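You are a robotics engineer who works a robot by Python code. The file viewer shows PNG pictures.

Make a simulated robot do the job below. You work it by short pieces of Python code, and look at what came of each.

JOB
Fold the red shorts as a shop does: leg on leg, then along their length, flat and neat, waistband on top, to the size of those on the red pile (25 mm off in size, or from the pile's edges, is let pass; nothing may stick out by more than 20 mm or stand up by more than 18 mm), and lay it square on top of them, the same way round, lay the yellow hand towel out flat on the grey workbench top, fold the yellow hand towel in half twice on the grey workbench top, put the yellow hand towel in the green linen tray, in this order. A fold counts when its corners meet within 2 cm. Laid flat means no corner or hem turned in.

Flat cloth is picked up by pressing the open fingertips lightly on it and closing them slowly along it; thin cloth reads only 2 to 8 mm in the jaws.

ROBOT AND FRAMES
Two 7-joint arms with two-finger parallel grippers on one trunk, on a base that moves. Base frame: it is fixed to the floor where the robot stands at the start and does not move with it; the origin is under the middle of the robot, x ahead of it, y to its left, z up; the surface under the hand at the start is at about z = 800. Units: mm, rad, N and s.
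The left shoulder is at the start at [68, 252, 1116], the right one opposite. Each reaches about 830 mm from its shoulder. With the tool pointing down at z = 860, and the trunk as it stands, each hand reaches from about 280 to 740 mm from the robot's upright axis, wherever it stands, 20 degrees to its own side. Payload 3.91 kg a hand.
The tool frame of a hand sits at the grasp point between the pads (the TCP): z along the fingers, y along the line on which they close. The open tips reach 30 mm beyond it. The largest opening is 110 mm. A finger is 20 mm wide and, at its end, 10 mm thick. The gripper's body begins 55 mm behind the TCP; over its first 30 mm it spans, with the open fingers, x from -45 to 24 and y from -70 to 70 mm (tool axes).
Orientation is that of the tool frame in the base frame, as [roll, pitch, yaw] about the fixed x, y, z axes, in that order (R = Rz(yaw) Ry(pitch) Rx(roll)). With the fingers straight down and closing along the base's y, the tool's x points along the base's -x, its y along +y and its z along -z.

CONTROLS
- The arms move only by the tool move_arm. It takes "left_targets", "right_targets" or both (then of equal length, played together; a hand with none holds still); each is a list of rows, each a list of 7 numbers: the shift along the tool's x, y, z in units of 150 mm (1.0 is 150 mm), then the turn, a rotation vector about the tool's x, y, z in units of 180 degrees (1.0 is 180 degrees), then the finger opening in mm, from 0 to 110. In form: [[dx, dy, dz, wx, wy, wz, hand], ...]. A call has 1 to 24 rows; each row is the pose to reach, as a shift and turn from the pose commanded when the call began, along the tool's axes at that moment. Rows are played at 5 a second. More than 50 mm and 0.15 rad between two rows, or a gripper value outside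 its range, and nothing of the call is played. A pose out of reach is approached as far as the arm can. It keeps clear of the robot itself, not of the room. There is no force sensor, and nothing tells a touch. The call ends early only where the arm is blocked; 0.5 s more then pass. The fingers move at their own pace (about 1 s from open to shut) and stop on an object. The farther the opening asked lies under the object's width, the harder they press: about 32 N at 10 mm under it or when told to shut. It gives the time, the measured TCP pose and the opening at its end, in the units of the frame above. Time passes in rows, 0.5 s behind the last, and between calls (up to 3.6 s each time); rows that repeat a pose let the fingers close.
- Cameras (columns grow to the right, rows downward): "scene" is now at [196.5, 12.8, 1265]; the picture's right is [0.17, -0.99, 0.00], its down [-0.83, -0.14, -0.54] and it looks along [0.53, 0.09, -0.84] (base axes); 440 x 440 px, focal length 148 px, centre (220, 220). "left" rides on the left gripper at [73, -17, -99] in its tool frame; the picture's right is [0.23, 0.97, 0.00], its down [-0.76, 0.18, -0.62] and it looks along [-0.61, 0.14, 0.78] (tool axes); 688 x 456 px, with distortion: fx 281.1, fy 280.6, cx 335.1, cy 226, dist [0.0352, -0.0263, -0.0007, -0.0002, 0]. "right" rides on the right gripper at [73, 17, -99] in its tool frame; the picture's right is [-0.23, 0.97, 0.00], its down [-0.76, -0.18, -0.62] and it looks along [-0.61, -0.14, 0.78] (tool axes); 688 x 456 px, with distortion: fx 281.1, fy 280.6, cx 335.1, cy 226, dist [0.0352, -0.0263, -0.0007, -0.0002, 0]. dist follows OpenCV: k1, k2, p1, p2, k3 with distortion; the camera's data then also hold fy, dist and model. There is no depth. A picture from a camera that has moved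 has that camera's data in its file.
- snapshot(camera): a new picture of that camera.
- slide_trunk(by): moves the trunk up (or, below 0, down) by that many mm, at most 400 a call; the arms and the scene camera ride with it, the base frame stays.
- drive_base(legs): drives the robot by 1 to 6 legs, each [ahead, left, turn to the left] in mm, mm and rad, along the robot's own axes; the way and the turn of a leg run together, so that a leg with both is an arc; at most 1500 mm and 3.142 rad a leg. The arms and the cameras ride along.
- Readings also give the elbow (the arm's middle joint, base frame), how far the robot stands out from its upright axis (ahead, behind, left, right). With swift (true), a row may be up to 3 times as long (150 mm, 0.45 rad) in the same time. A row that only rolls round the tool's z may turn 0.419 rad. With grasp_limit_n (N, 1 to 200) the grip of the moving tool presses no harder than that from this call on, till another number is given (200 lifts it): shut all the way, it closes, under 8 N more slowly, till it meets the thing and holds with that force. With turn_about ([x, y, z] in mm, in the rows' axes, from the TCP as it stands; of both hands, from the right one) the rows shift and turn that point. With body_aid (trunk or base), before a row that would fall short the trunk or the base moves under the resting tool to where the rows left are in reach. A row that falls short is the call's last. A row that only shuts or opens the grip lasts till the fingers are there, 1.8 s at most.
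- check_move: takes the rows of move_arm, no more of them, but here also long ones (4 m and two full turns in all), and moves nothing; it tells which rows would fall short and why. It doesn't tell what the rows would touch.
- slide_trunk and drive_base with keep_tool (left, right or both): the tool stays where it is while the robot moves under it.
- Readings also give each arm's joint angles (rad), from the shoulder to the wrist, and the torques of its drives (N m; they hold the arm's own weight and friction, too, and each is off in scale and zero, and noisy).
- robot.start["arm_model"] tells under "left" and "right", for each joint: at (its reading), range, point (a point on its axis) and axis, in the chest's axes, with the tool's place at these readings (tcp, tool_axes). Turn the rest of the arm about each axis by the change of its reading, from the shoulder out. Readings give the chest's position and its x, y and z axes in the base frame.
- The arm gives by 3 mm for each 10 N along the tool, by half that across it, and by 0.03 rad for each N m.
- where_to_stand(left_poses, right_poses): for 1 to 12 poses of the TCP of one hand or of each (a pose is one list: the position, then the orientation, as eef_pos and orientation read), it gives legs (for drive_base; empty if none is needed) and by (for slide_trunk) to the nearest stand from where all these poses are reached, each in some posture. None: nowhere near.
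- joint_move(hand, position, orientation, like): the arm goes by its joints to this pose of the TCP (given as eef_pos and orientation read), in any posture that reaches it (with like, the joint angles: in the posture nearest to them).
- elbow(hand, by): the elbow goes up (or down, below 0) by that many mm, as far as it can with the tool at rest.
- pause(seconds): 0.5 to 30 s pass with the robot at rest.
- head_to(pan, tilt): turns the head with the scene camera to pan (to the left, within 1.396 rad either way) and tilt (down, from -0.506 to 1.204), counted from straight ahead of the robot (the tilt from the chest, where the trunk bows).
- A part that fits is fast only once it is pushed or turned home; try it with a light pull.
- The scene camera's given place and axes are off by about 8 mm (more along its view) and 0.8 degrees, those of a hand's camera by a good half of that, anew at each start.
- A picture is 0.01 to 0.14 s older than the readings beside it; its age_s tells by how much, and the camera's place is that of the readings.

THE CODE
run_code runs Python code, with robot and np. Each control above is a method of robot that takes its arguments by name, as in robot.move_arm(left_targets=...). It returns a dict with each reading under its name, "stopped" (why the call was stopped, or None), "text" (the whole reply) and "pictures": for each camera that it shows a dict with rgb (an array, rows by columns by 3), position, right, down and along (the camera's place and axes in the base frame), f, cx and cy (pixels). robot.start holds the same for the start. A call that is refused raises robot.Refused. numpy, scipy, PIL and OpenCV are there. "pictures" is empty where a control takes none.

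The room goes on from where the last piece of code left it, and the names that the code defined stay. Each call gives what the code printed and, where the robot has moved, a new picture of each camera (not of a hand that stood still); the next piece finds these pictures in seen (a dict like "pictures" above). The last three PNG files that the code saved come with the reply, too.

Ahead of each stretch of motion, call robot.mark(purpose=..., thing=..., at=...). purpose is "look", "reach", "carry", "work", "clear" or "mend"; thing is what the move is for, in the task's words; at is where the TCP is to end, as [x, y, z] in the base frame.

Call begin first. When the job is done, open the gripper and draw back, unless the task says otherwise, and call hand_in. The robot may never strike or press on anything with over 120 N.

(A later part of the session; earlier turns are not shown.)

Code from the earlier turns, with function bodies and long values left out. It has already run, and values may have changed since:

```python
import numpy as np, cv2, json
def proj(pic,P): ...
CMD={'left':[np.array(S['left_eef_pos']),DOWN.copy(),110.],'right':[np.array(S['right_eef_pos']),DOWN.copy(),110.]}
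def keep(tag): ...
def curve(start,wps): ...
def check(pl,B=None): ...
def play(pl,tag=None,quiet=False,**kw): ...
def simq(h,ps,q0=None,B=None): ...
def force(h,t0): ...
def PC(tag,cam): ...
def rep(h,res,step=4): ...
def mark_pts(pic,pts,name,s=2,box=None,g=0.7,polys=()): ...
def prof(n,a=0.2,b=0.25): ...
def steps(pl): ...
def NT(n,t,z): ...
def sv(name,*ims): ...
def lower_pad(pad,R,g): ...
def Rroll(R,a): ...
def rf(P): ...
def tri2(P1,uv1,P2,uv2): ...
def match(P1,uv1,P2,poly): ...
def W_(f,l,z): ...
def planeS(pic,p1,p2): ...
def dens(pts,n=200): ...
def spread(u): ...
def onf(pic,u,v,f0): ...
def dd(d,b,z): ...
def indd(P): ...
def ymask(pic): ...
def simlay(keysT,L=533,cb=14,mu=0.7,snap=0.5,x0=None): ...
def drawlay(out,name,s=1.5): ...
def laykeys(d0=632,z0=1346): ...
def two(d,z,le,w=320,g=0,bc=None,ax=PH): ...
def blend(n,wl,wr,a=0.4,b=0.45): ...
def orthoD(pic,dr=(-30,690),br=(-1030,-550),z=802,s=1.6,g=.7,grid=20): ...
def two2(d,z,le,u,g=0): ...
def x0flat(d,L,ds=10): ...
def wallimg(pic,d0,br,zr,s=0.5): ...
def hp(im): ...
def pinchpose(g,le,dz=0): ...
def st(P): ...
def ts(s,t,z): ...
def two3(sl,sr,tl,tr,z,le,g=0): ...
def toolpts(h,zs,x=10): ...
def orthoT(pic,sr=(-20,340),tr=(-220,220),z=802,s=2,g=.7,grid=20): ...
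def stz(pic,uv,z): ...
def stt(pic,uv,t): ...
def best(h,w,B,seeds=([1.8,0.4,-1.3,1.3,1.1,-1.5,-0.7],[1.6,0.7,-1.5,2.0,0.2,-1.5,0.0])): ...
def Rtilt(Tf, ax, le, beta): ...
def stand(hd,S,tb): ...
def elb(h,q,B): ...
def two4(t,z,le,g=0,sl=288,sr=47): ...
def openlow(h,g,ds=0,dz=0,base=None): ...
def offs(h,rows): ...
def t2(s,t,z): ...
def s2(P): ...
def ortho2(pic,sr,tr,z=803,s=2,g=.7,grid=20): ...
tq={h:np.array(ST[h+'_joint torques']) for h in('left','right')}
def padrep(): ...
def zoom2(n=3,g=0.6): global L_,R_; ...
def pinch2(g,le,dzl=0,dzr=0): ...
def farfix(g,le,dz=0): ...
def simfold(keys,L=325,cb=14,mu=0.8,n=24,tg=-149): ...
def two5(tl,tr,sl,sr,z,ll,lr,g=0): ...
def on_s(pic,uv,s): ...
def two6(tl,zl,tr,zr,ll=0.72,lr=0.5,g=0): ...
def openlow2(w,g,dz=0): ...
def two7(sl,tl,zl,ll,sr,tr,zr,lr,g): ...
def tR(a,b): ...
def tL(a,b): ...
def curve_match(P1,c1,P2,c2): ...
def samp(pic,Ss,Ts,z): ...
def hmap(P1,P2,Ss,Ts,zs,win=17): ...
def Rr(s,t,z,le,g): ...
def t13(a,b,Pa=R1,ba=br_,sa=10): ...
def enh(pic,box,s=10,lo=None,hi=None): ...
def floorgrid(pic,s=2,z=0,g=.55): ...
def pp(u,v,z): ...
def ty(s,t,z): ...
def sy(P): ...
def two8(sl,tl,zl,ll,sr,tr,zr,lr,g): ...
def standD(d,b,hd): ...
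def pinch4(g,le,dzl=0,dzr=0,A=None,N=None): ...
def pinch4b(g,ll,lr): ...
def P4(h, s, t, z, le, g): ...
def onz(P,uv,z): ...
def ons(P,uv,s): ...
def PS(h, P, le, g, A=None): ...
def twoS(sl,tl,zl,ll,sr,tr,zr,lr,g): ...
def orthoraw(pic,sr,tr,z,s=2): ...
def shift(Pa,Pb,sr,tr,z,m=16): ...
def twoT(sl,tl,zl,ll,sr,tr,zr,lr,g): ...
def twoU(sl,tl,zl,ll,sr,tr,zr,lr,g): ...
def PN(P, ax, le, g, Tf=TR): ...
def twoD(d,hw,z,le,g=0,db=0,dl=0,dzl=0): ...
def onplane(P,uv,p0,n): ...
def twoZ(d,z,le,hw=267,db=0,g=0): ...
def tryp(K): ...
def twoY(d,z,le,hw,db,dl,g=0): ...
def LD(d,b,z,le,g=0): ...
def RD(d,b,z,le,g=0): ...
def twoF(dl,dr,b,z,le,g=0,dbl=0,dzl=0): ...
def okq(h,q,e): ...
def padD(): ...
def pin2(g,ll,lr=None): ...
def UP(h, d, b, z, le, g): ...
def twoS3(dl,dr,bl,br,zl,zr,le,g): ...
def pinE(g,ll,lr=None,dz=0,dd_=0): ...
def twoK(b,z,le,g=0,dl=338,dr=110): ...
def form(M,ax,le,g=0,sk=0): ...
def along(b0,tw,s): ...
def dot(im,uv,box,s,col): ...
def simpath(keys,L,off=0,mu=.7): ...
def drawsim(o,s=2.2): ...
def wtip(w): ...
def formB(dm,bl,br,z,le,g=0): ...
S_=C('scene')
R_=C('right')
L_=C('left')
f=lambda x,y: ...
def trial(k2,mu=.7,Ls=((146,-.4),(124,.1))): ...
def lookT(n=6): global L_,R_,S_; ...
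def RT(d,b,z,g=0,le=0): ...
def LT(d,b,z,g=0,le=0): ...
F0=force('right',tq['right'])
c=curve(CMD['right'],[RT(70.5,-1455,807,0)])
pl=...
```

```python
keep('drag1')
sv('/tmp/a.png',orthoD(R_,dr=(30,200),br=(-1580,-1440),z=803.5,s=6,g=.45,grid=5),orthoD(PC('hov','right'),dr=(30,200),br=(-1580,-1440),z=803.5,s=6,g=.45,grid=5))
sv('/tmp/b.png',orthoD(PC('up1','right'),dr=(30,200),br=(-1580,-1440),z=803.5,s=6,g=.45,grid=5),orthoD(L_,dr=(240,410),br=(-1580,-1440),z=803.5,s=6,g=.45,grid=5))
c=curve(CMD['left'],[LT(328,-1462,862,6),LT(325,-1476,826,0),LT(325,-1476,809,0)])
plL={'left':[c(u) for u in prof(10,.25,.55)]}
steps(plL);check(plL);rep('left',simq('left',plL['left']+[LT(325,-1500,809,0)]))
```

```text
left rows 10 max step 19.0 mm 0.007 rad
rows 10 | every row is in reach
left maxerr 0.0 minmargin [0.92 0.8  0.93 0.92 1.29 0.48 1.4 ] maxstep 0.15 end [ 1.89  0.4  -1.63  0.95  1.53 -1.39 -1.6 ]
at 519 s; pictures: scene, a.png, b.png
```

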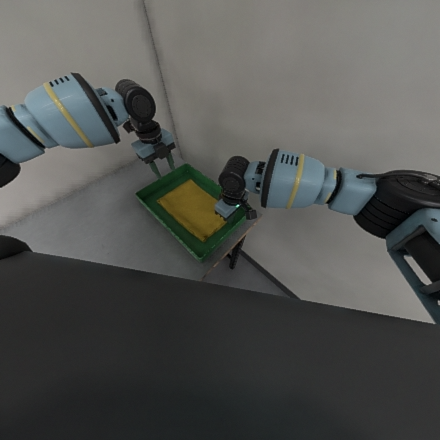

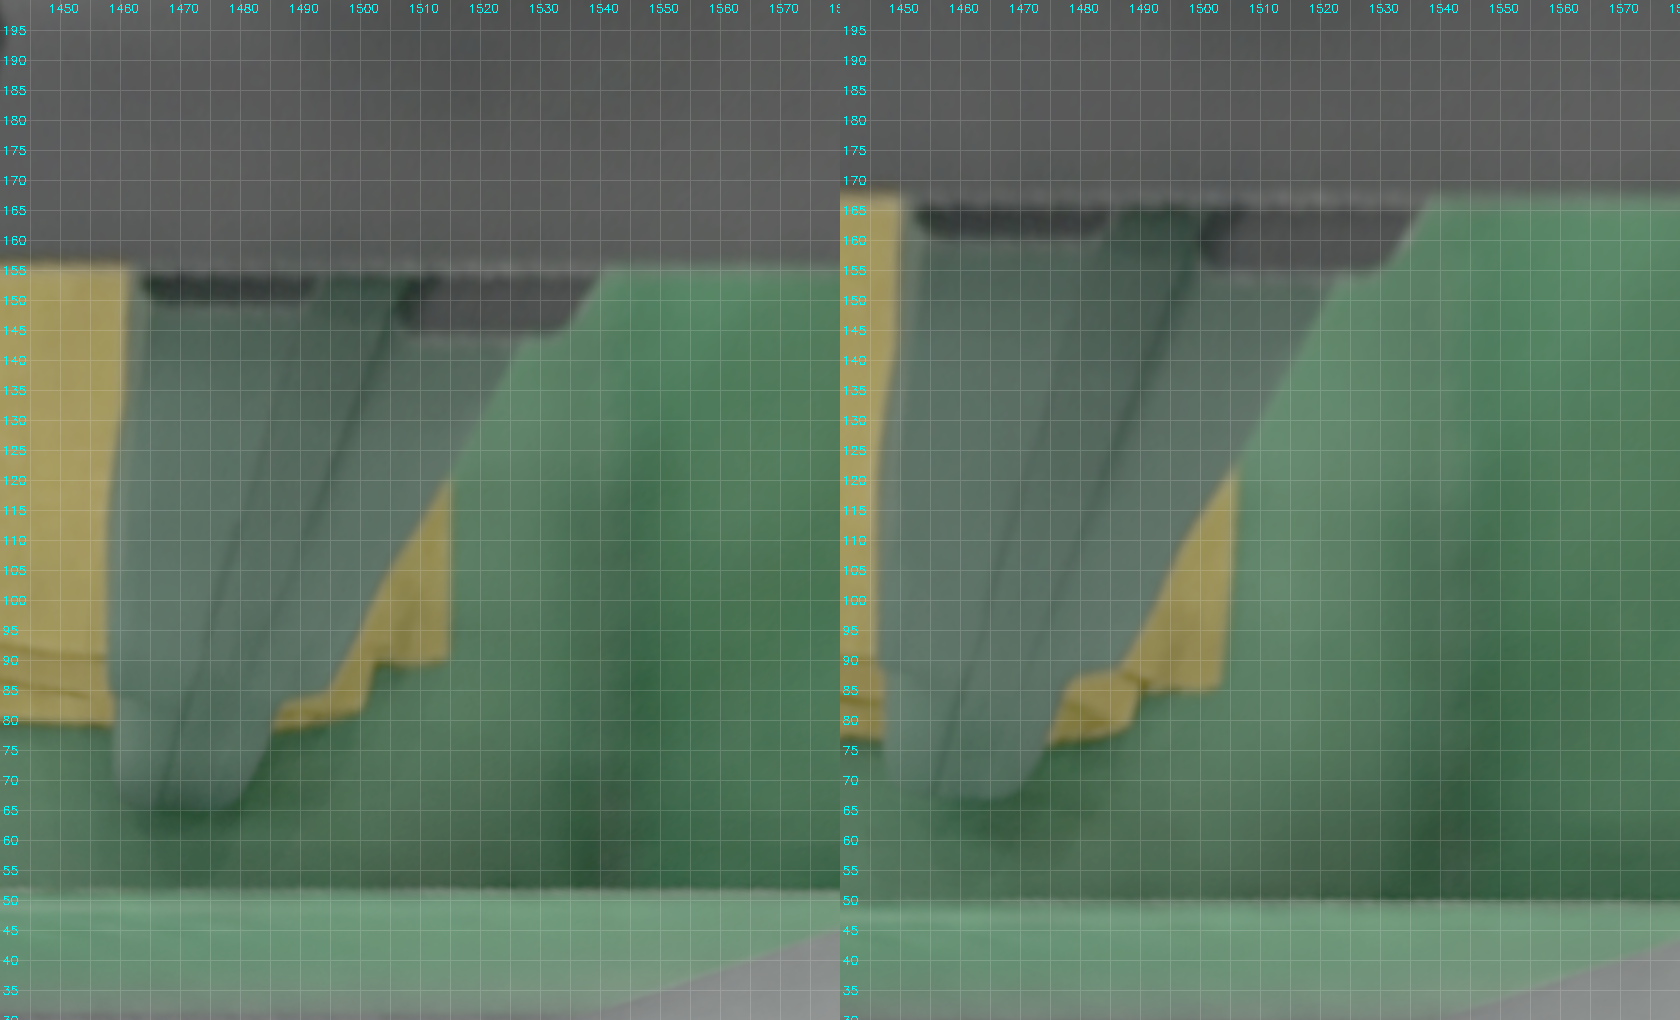

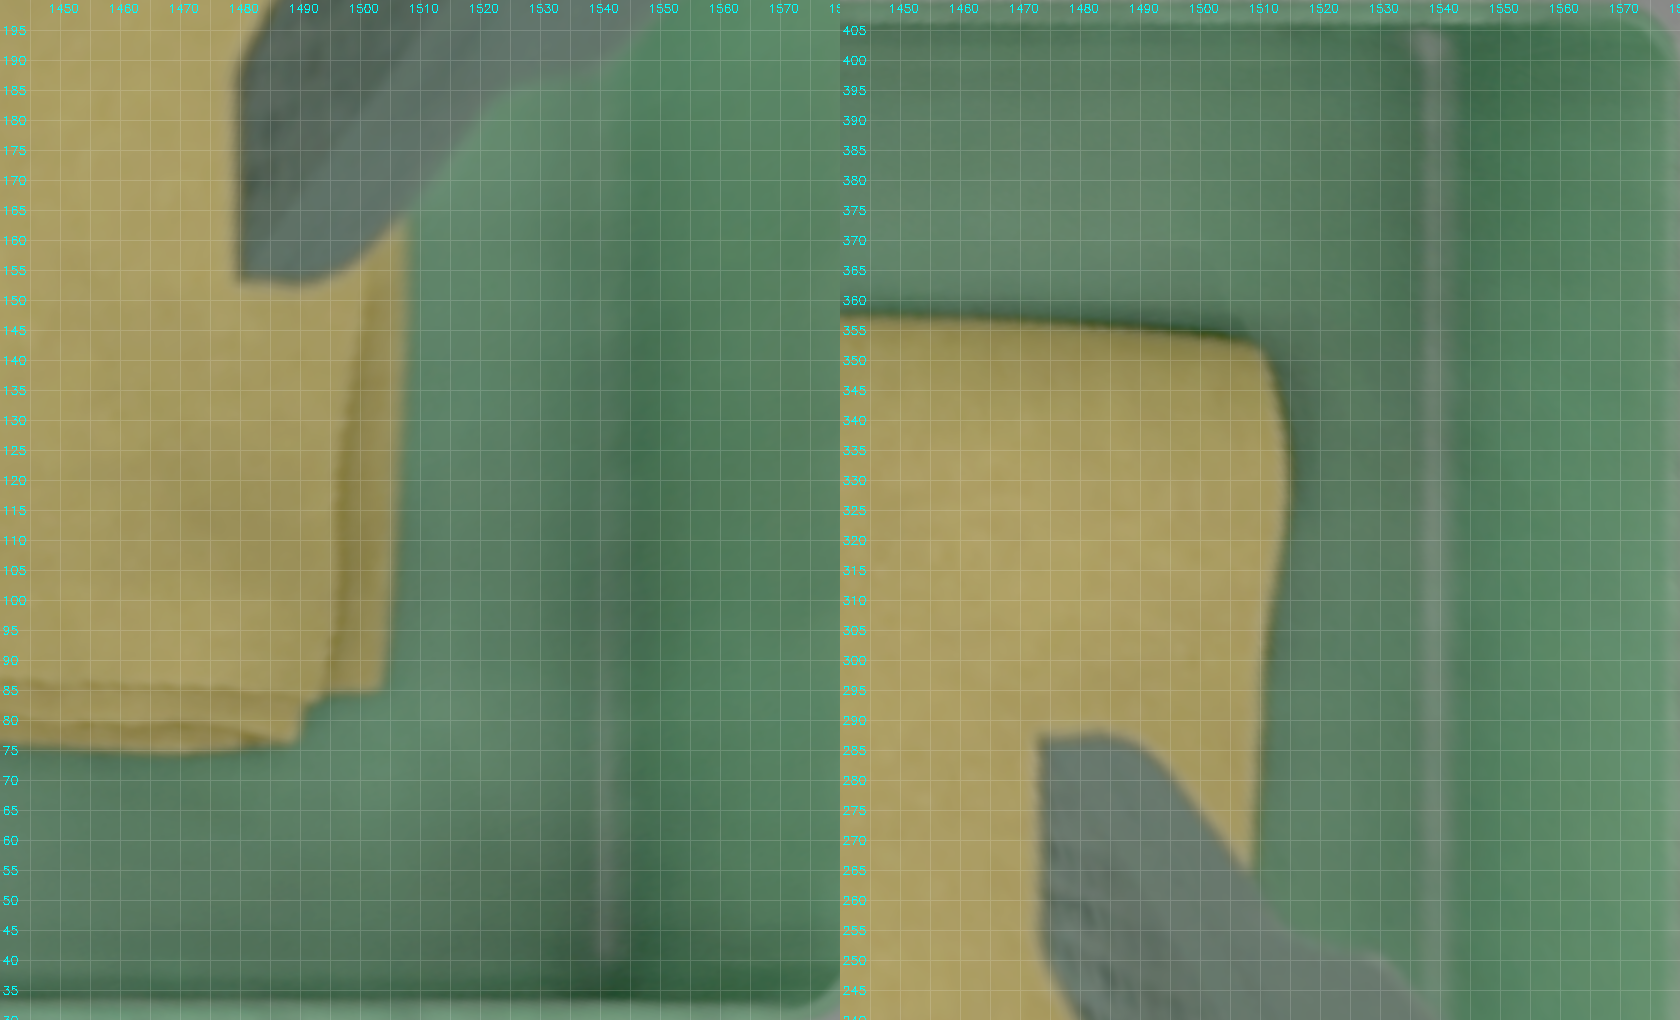

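```python
FL0=force('left',tq['left'])
robot.mark(purpose='mend',thing='yellow hand towel',at=[float(x) for x in plL['left'][-1][0]])
r=play(plL)
padD();print('dF',(force('left',tq['left'])-FL0).round(1),(force('right',tq['right'])-F0).round(1))
lookT(4)
sv('/tmp/a.png',orthoD(R_,dr=(55,125),br=(-1555,-1415),z=808,s=10,g=.5,grid=5))
sv('/tmp/b.png',enh(L_,(150,110,500,300),s=4))
```

```text
t 521.3 stopped None
left pos [ 691.  -968.   839.8] err [-1.  -1.5  0.8] gap 0.0 q [1.88, 0.49, -1.63, 1.1, 1.51, -1.39, -1.54]
right pos [ 440.1 -980.9  838.1] err [1.2 1.5 3.6] gap 0.1 q [1.88, 0.13, -1.7, 1.47, 1.43, -1.41, 0.38]
left [[323.8, -1477.4, 809.8], [323.8, -1477.4, 809.8]] [-2.5  0.3 -9.9] gap 0.0 [-0.  0.  0.]
right [[73.0, -1466.8, 808.1], [73.0, -1466.9, 808.1]] [-1.9  0.6  0.8] gap 0.1 [ 0.01 -0.    0.01]
dF [-0.3  0.  -1.1] [-2.1 -0.   6.3]
at 521 s; pictures: scene, left, a.png, b.png
```

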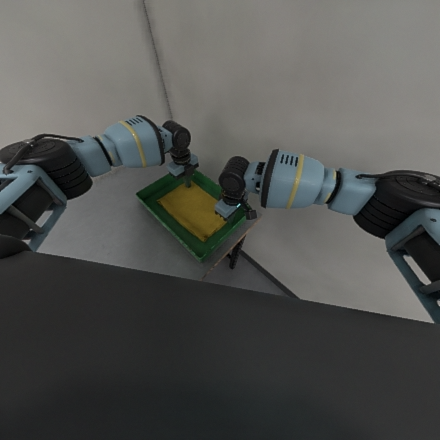

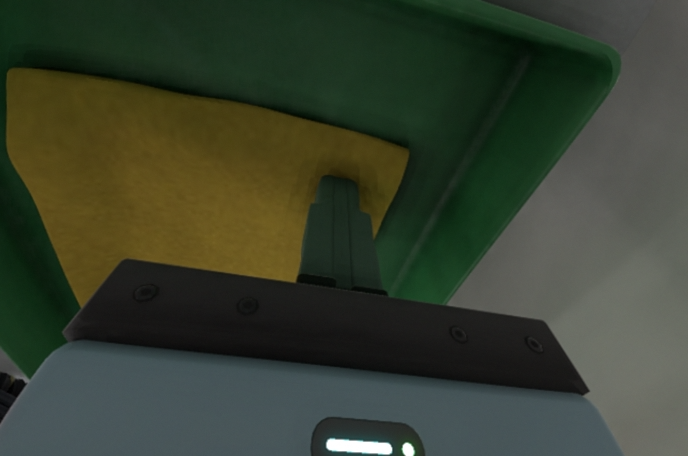

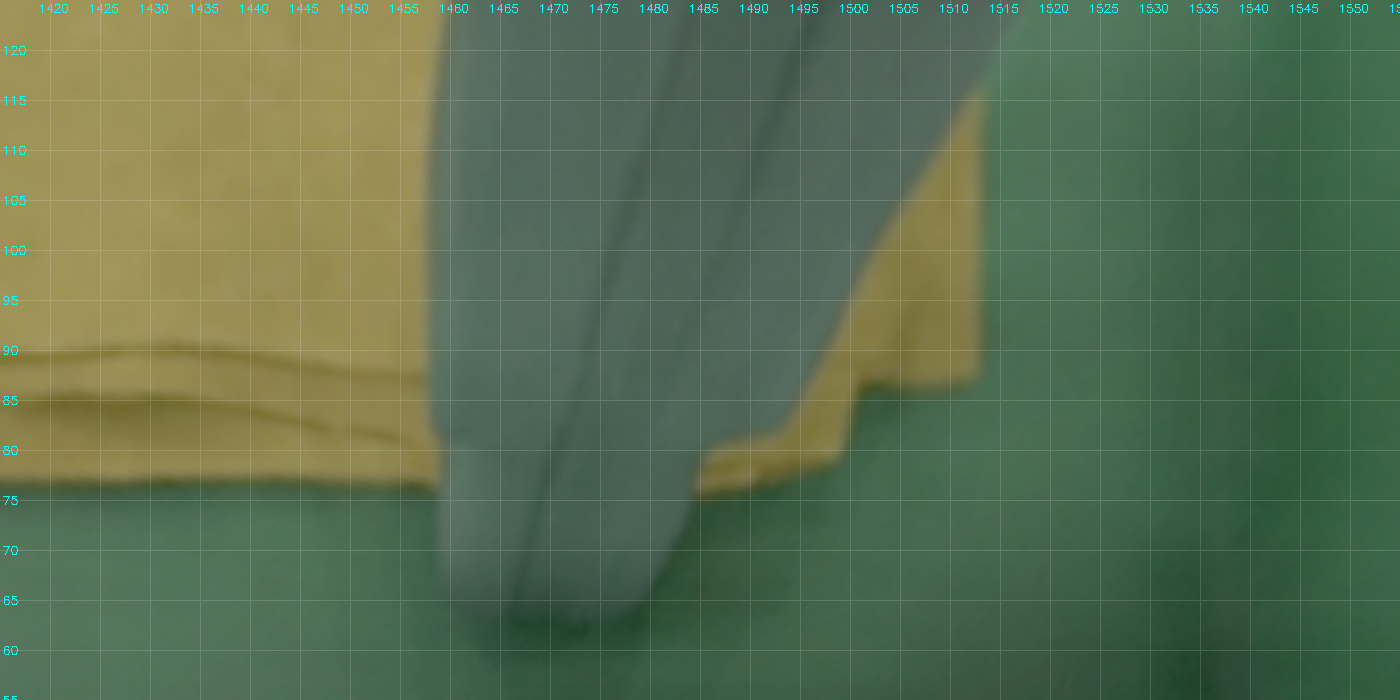

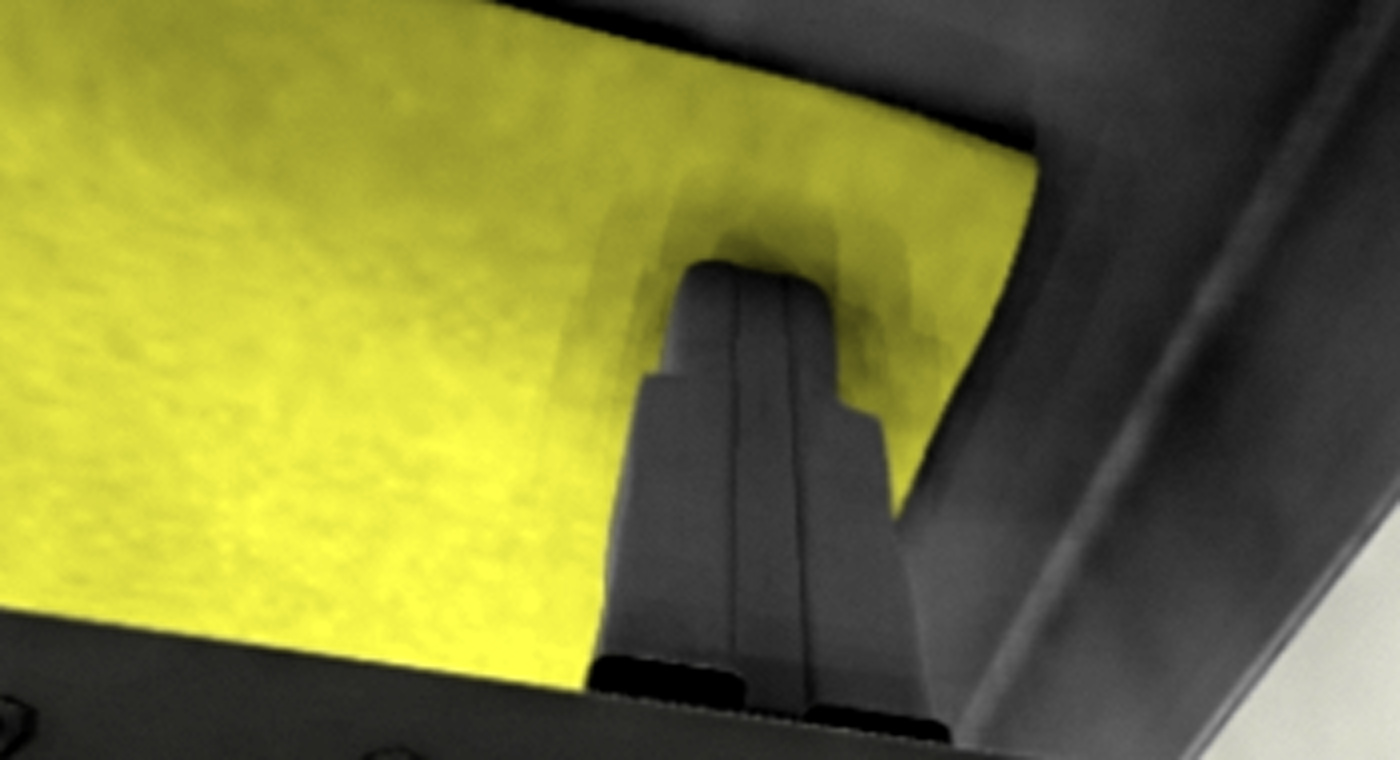

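```python
us=prof(10,.3,.45)
pl={'left':[LT(325,-1476,807)]+[LT(325,-1476-28*u,806.3) for u in us],
    'right':[RT(71.5,-1468.5,805)]+[RT(71.5+.5*u,-1468.5-35*u,805.2) for u in us]}
steps(pl);check(pl)
```

```text
left rows 11 max step 3.8 mm 0.000 rad
right rows 11 max step 4.8 mm 0.000 rad
rows 11 | every row is in reach
at 521 s; pictures: scene
```

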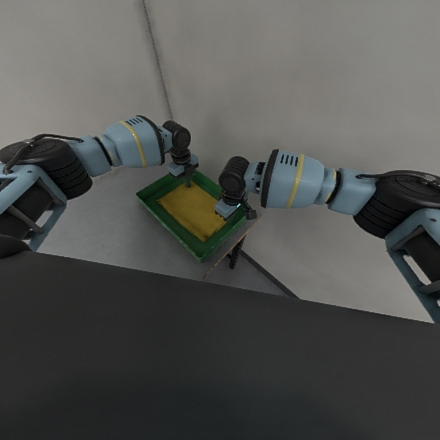

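```python
robot.mark(purpose='mend',thing='yellow hand towel',at=[float(x) for x in pl['right'][-1][0]])
r=play(pl)
padD();print('dF',(force('left',tq['left'])-FL0).round(1),(force('right',tq['right'])-F0).round(1))
lookT(8);keep('wall1')
sv('/tmp/a.png',orthoD(R_,dr=(55,125),br=(-1575,-1435),z=808,s=10,g=.5,grid=5))
sv('/tmp/b.png',enh(R_,(215,130,425,270),s=6))
sv('/tmp/c.png',enh(L_,(150,110,500,300),s=4))
```

```text
t 523.8 stopped None
left pos [ 693.3 -993.9  838.7] err [-1.3  0.5  2.4] gap 0.0 q [1.88, 0.38, -1.61, 0.92, 1.51, -1.4, -1.61]
right pos [  443.1 -1017.    836.8] err [0.5 0.2 1.6] gap 0.1 q [1.88, 0.16, -1.68, 1.4, 1.44, -1.41, 0.27]
left [[323.8, -1503.5, 808.7], [323.8, -1503.5, 808.7]] [-3.3  2.3 -4.9] gap 0.0 [-0.   -0.    0.01]
right [[72.6, -1503.1, 806.8], [72.6, -1503.2, 806.8]] [-1.6  1.1 -1.7] gap 0.1 [ 0.01 -0.    0.01]
dF [-1.   1.9  3.9] [-1.8  0.5  3.9]
at 524 s; pictures: scene, right, left, a.png, b.png, c.png
```

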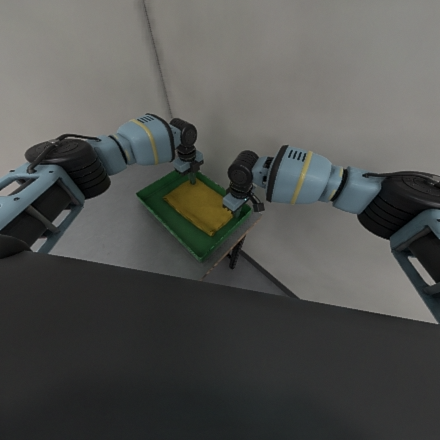

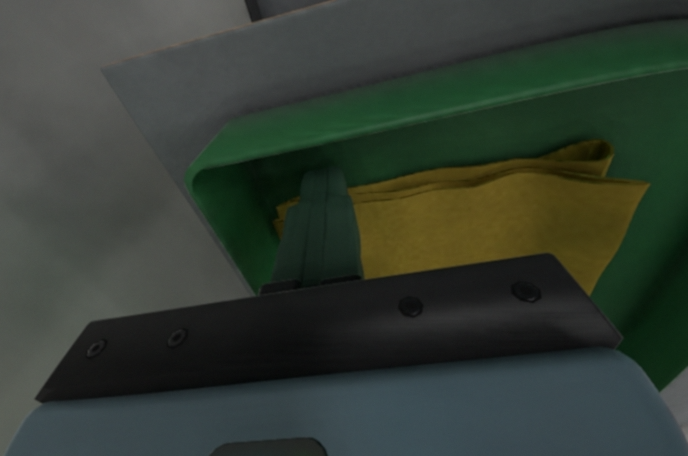

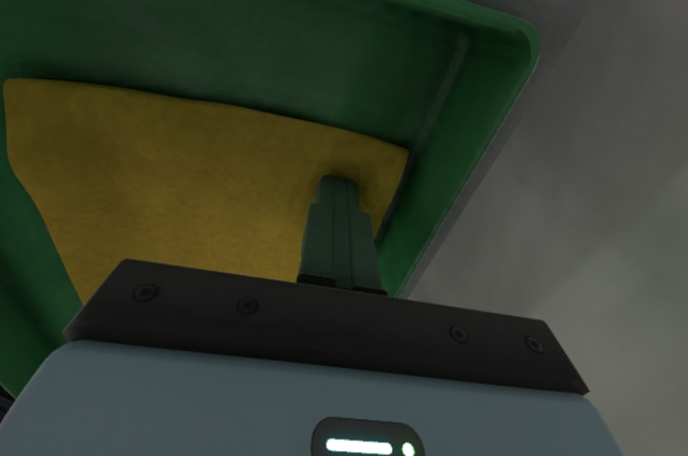

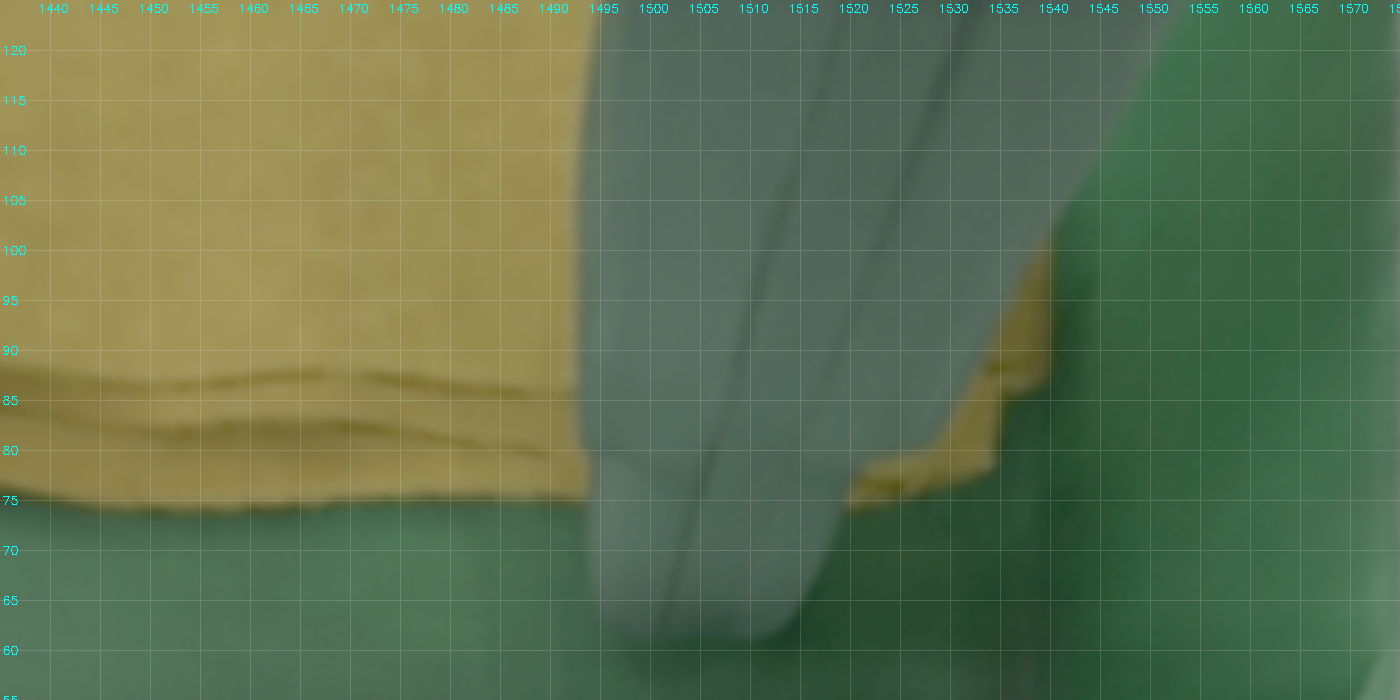

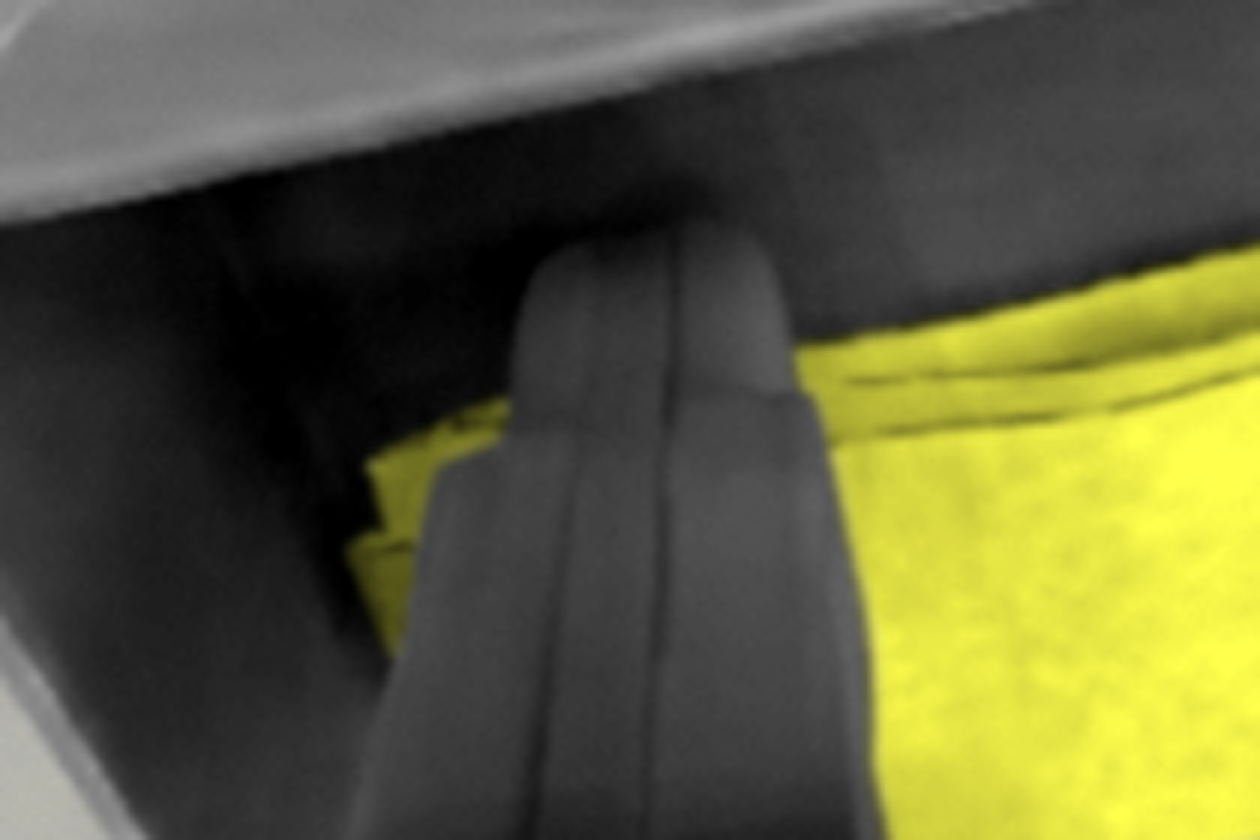

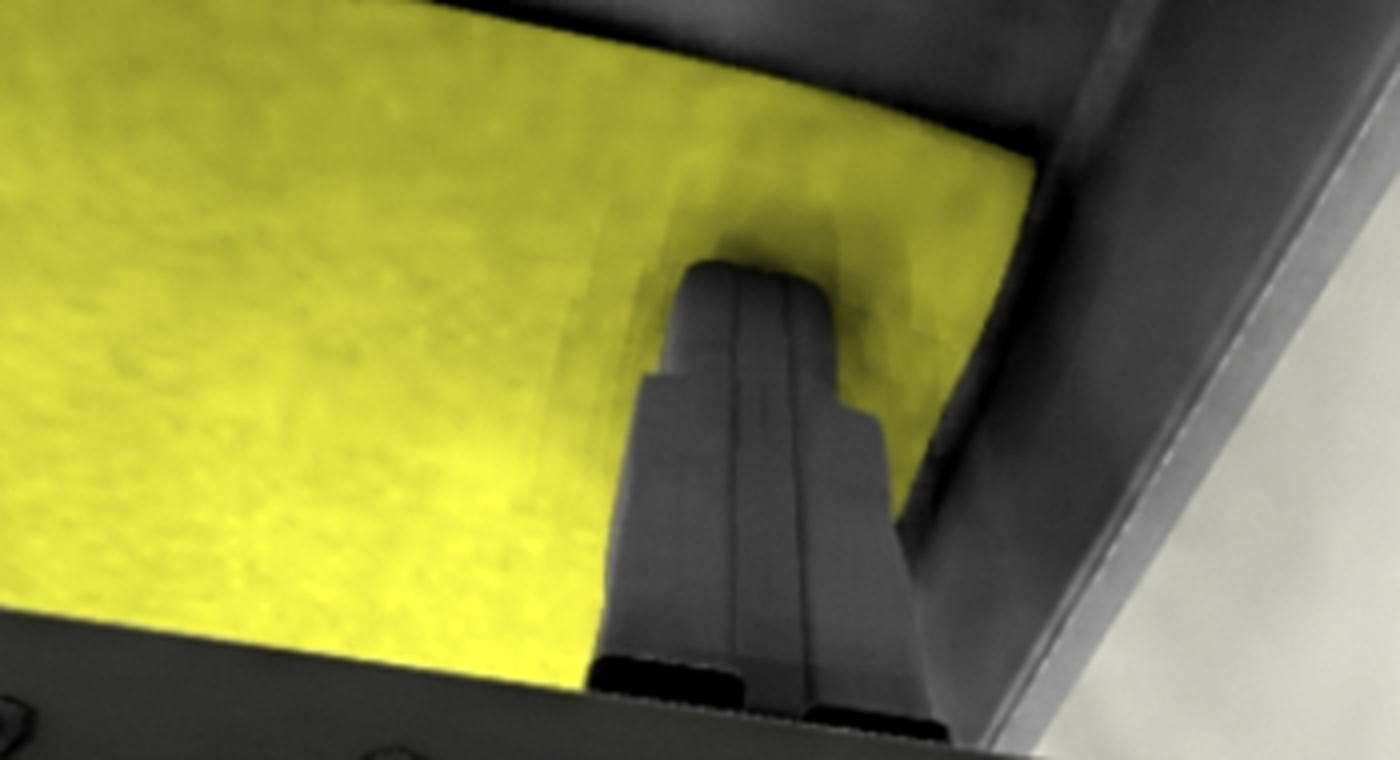

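```python
cl=curve(CMD['left'],[LT(325,-1503,835),LT(326,-1470,880),LT(328,-1420,900)])
cr=curve(CMD['right'],[RT(73,-1502.5,835),RT(88,-1470,880),RT(104,-1420,900)])
us=prof(10,.3,.4)
pl={'left':[cl(u) for u in us],'right':[cr(u) for u in us]}
steps(pl);check(pl)
```

```text
left rows 10 max step 20.2 mm 0.000 rad
right rows 10 max step 21.0 mm 0.000 rad
rows 10 | every row is in reach
at 524 s; pictures: scene
```

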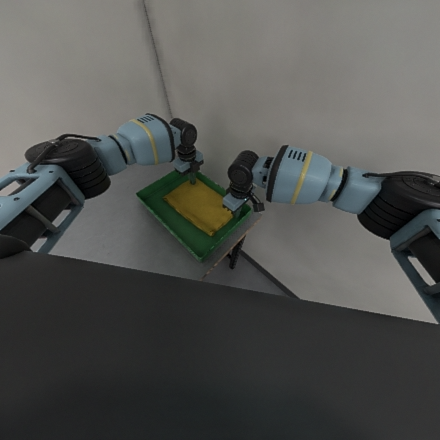

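```python
robot.mark(purpose='clear',thing='yellow hand towel',at=[float(x) for x in pl['right'][-1][0]])
r=play(pl)
padD()
lookT(10);keep('up2')
sv('/tmp/a.png',orthoD(R_,dr=(40,400),br=(-1570,-1310),z=810,s=3,g=.6,grid=10),orthoD(L_,dr=(40,400),br=(-1570,-1310),z=810,s=3,g=.6,grid=10))
sv('/tmp/b.png',orthoD(R_,dr=(60,140),br=(-1555,-1435),z=808,s=10,g=.5,grid=5))
sv('/tmp/c.png',enh(R_,(170,50,440,220),s=5))
```

```text
t 526.4 stopped None
left pos [ 686.9 -910.6  930.7] err [-2.9 -0.2  0.7] gap 0.0 q [2.05, 0.71, -1.62, 1.44, 1.58, -1.53, -1.43]
right pos [ 467.4 -931.8  930.9] err [ 0.6 -0.7  0.9] gap 0.1 q [2.04, 0.0, -1.6, 1.46, 1.57, -1.54, 0.47]
left [[325.0, -1419.9, 900.7], [325.0, -1419.9, 900.7]] [ -2.4   0.4 -10.2] gap 0.0 [-0.  0.  0.]
right [[104.6, -1420.6, 900.9], [104.6, -1420.7, 900.9]] [-0.9  1.5 -4.3] gap 0.1 [0.   0.   0.01]
at 526 s; pictures: scene, right, left, a.png, b.png, c.png
```

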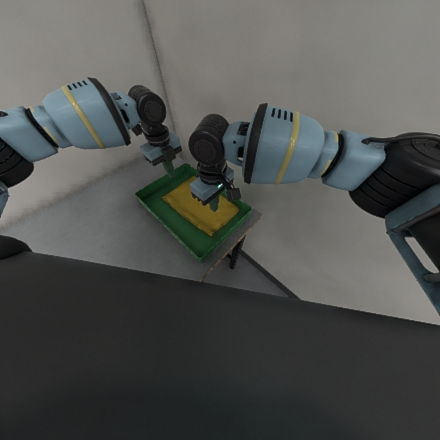

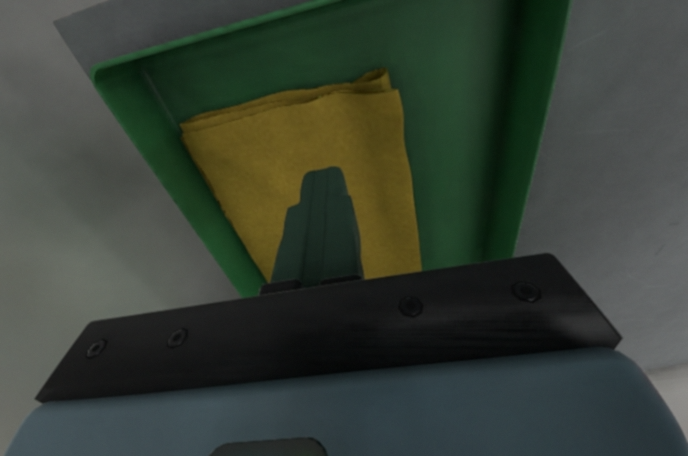

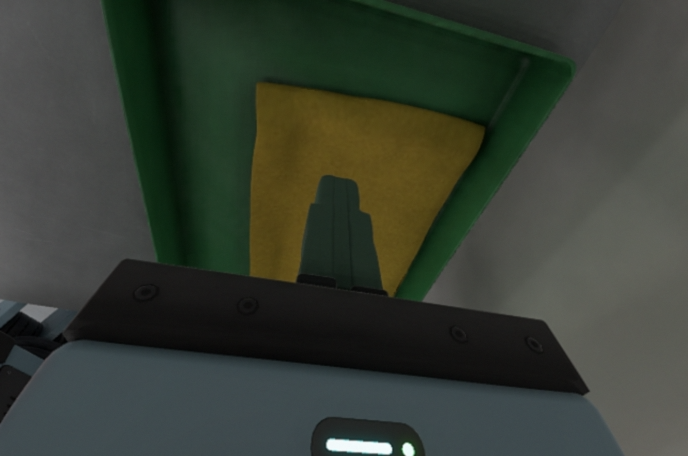

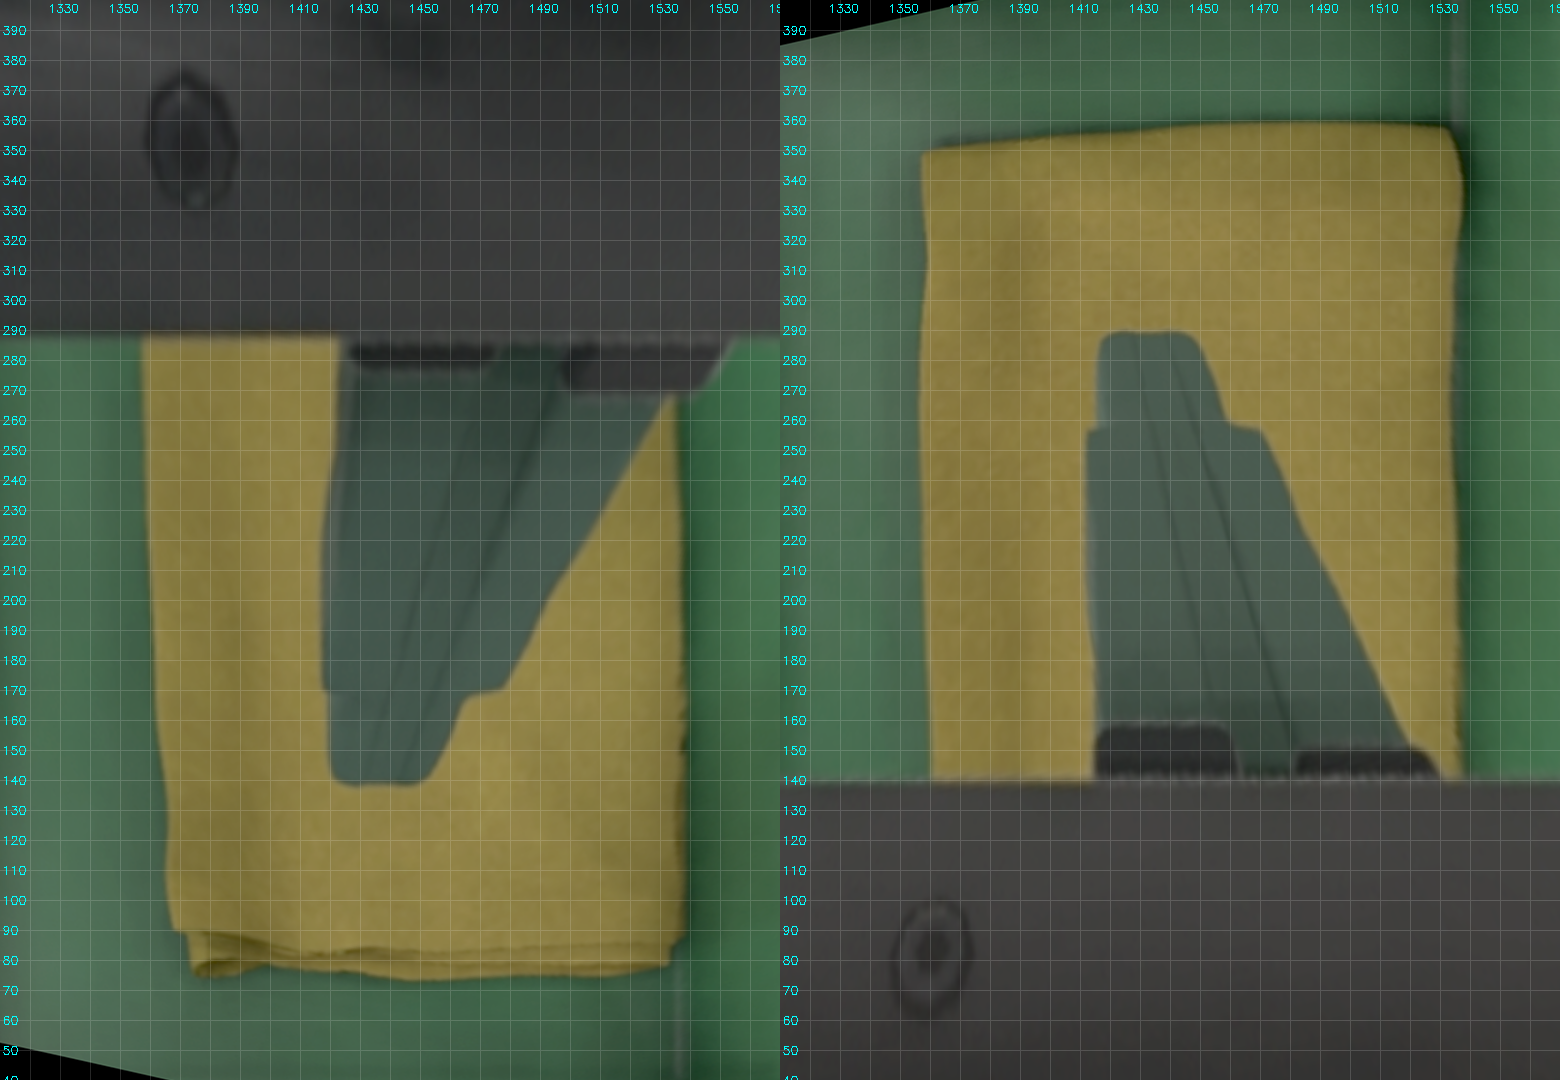

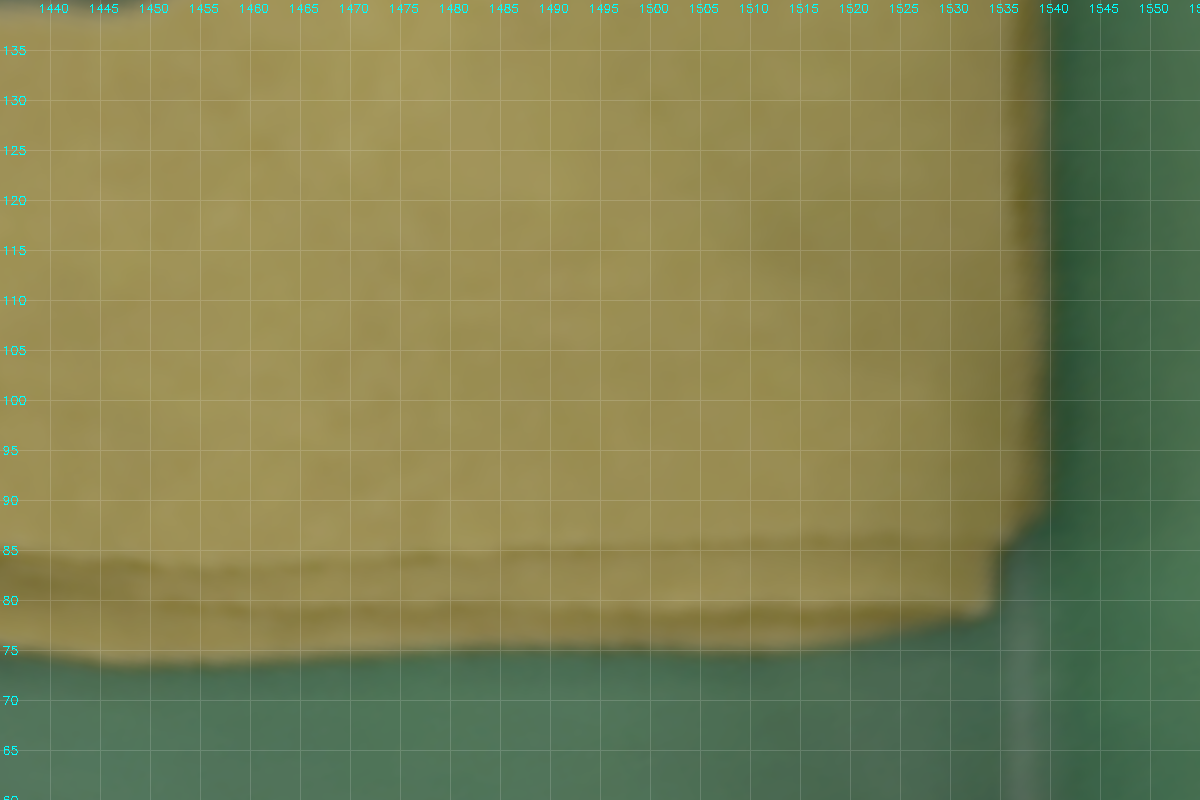

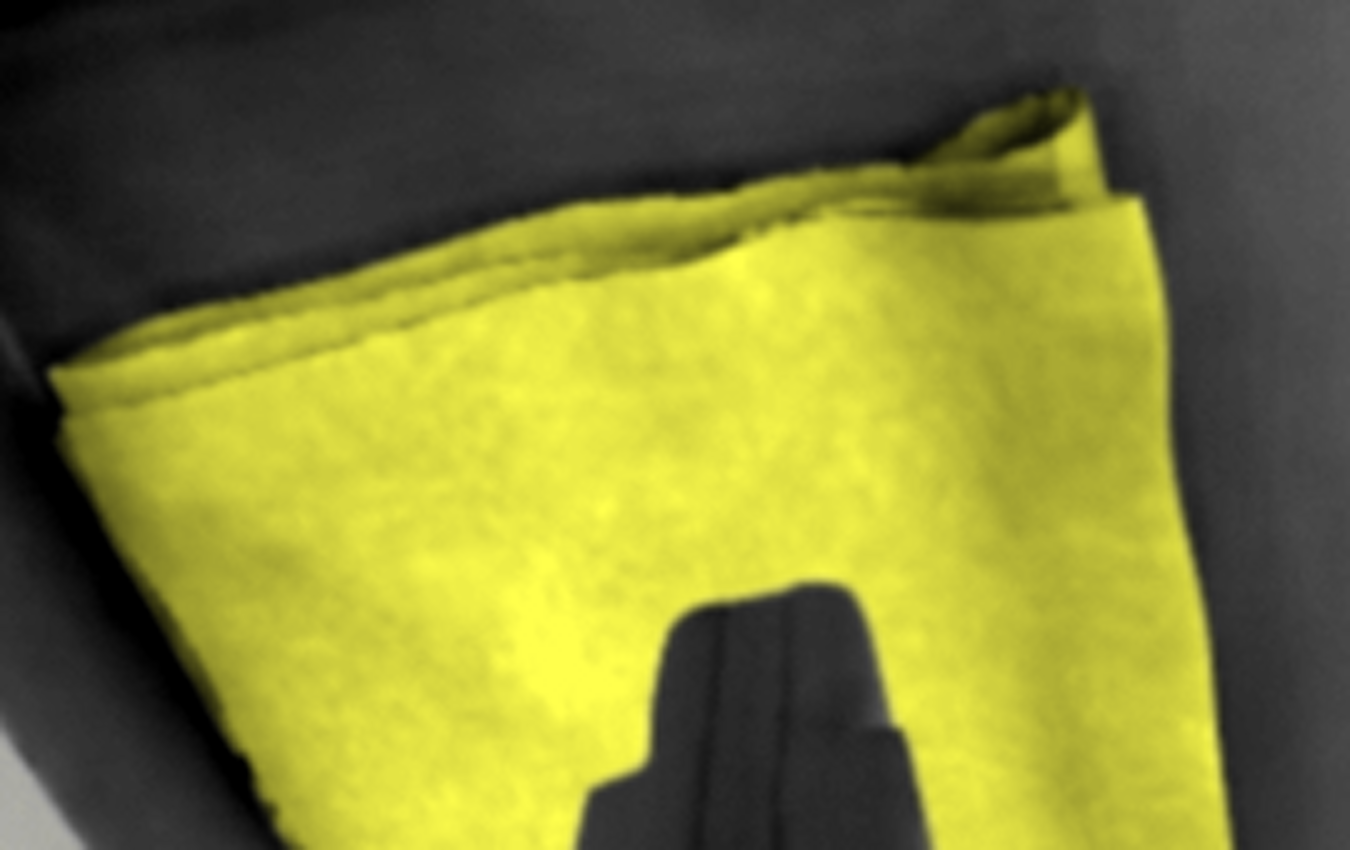

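```python
L0=PC('wall1','left');R0=PC('wall1','right')
for n_,P0,a,P1,b in [('upper lip near corner',R0,(650,183),R_,(398,89.3)),('lower loop',R0,(612,146),R_,(387,68.5)),('spine crease corner',L0,(5,79.5),L_,(257,82.5)),('spine free corner',L0,(408.5,150),L_,(485,126)),
  ('ply2 corner',R0,(275.5,207),R_,(179.5,123.5)),('bottom corner',R0,(272.5,221),R_,(181,137))]:
    P,e=tri2(P0,a,P1,b);print(n_,indd(P),round(e,1))
box=(145,160,260,255);s=11
im=np.array(mark_pts(S_,[],None,s=s,box=box,g=.6))
for v in (120,170,230,265):
    row=R_['rgb'][v].astype(int);m=np.where((row[:,0]-row[:,2]>35)&(np.arange(688)>362))[0];u=m.max()+.5
    for z in(810,820,830,840): dot(im,proj(S_,onz(R_,(u,v),z)),box,s,(255,0,0))
sv('/tmp/a.png',im)
sv('/tmp/b.png',mark_pts(R0,[],None,s=5,box=(440,120,688,300),g=.5))
sv('/tmp/c.png',mark_pts(L0,[],None,s=4,box=(0,60,300,320),g=.5))
```

```text
upper lip near corner [   83.5 -1371.5   836.7] 0.0
lower loop [   74.9 -1374.8   816.8] 1.0
spine crease corner [  349.8 -1358.5   813.5] 0.2
spine free corner [  357.8 -1531.3   811.5] 0.6
ply2 corner [   79.3 -1534.6   806.3] 0.7
bottom corner [   89.6 -1540.7   804.3] 0.6
at 526 s; pictures: a.png, b.png, c.png
```

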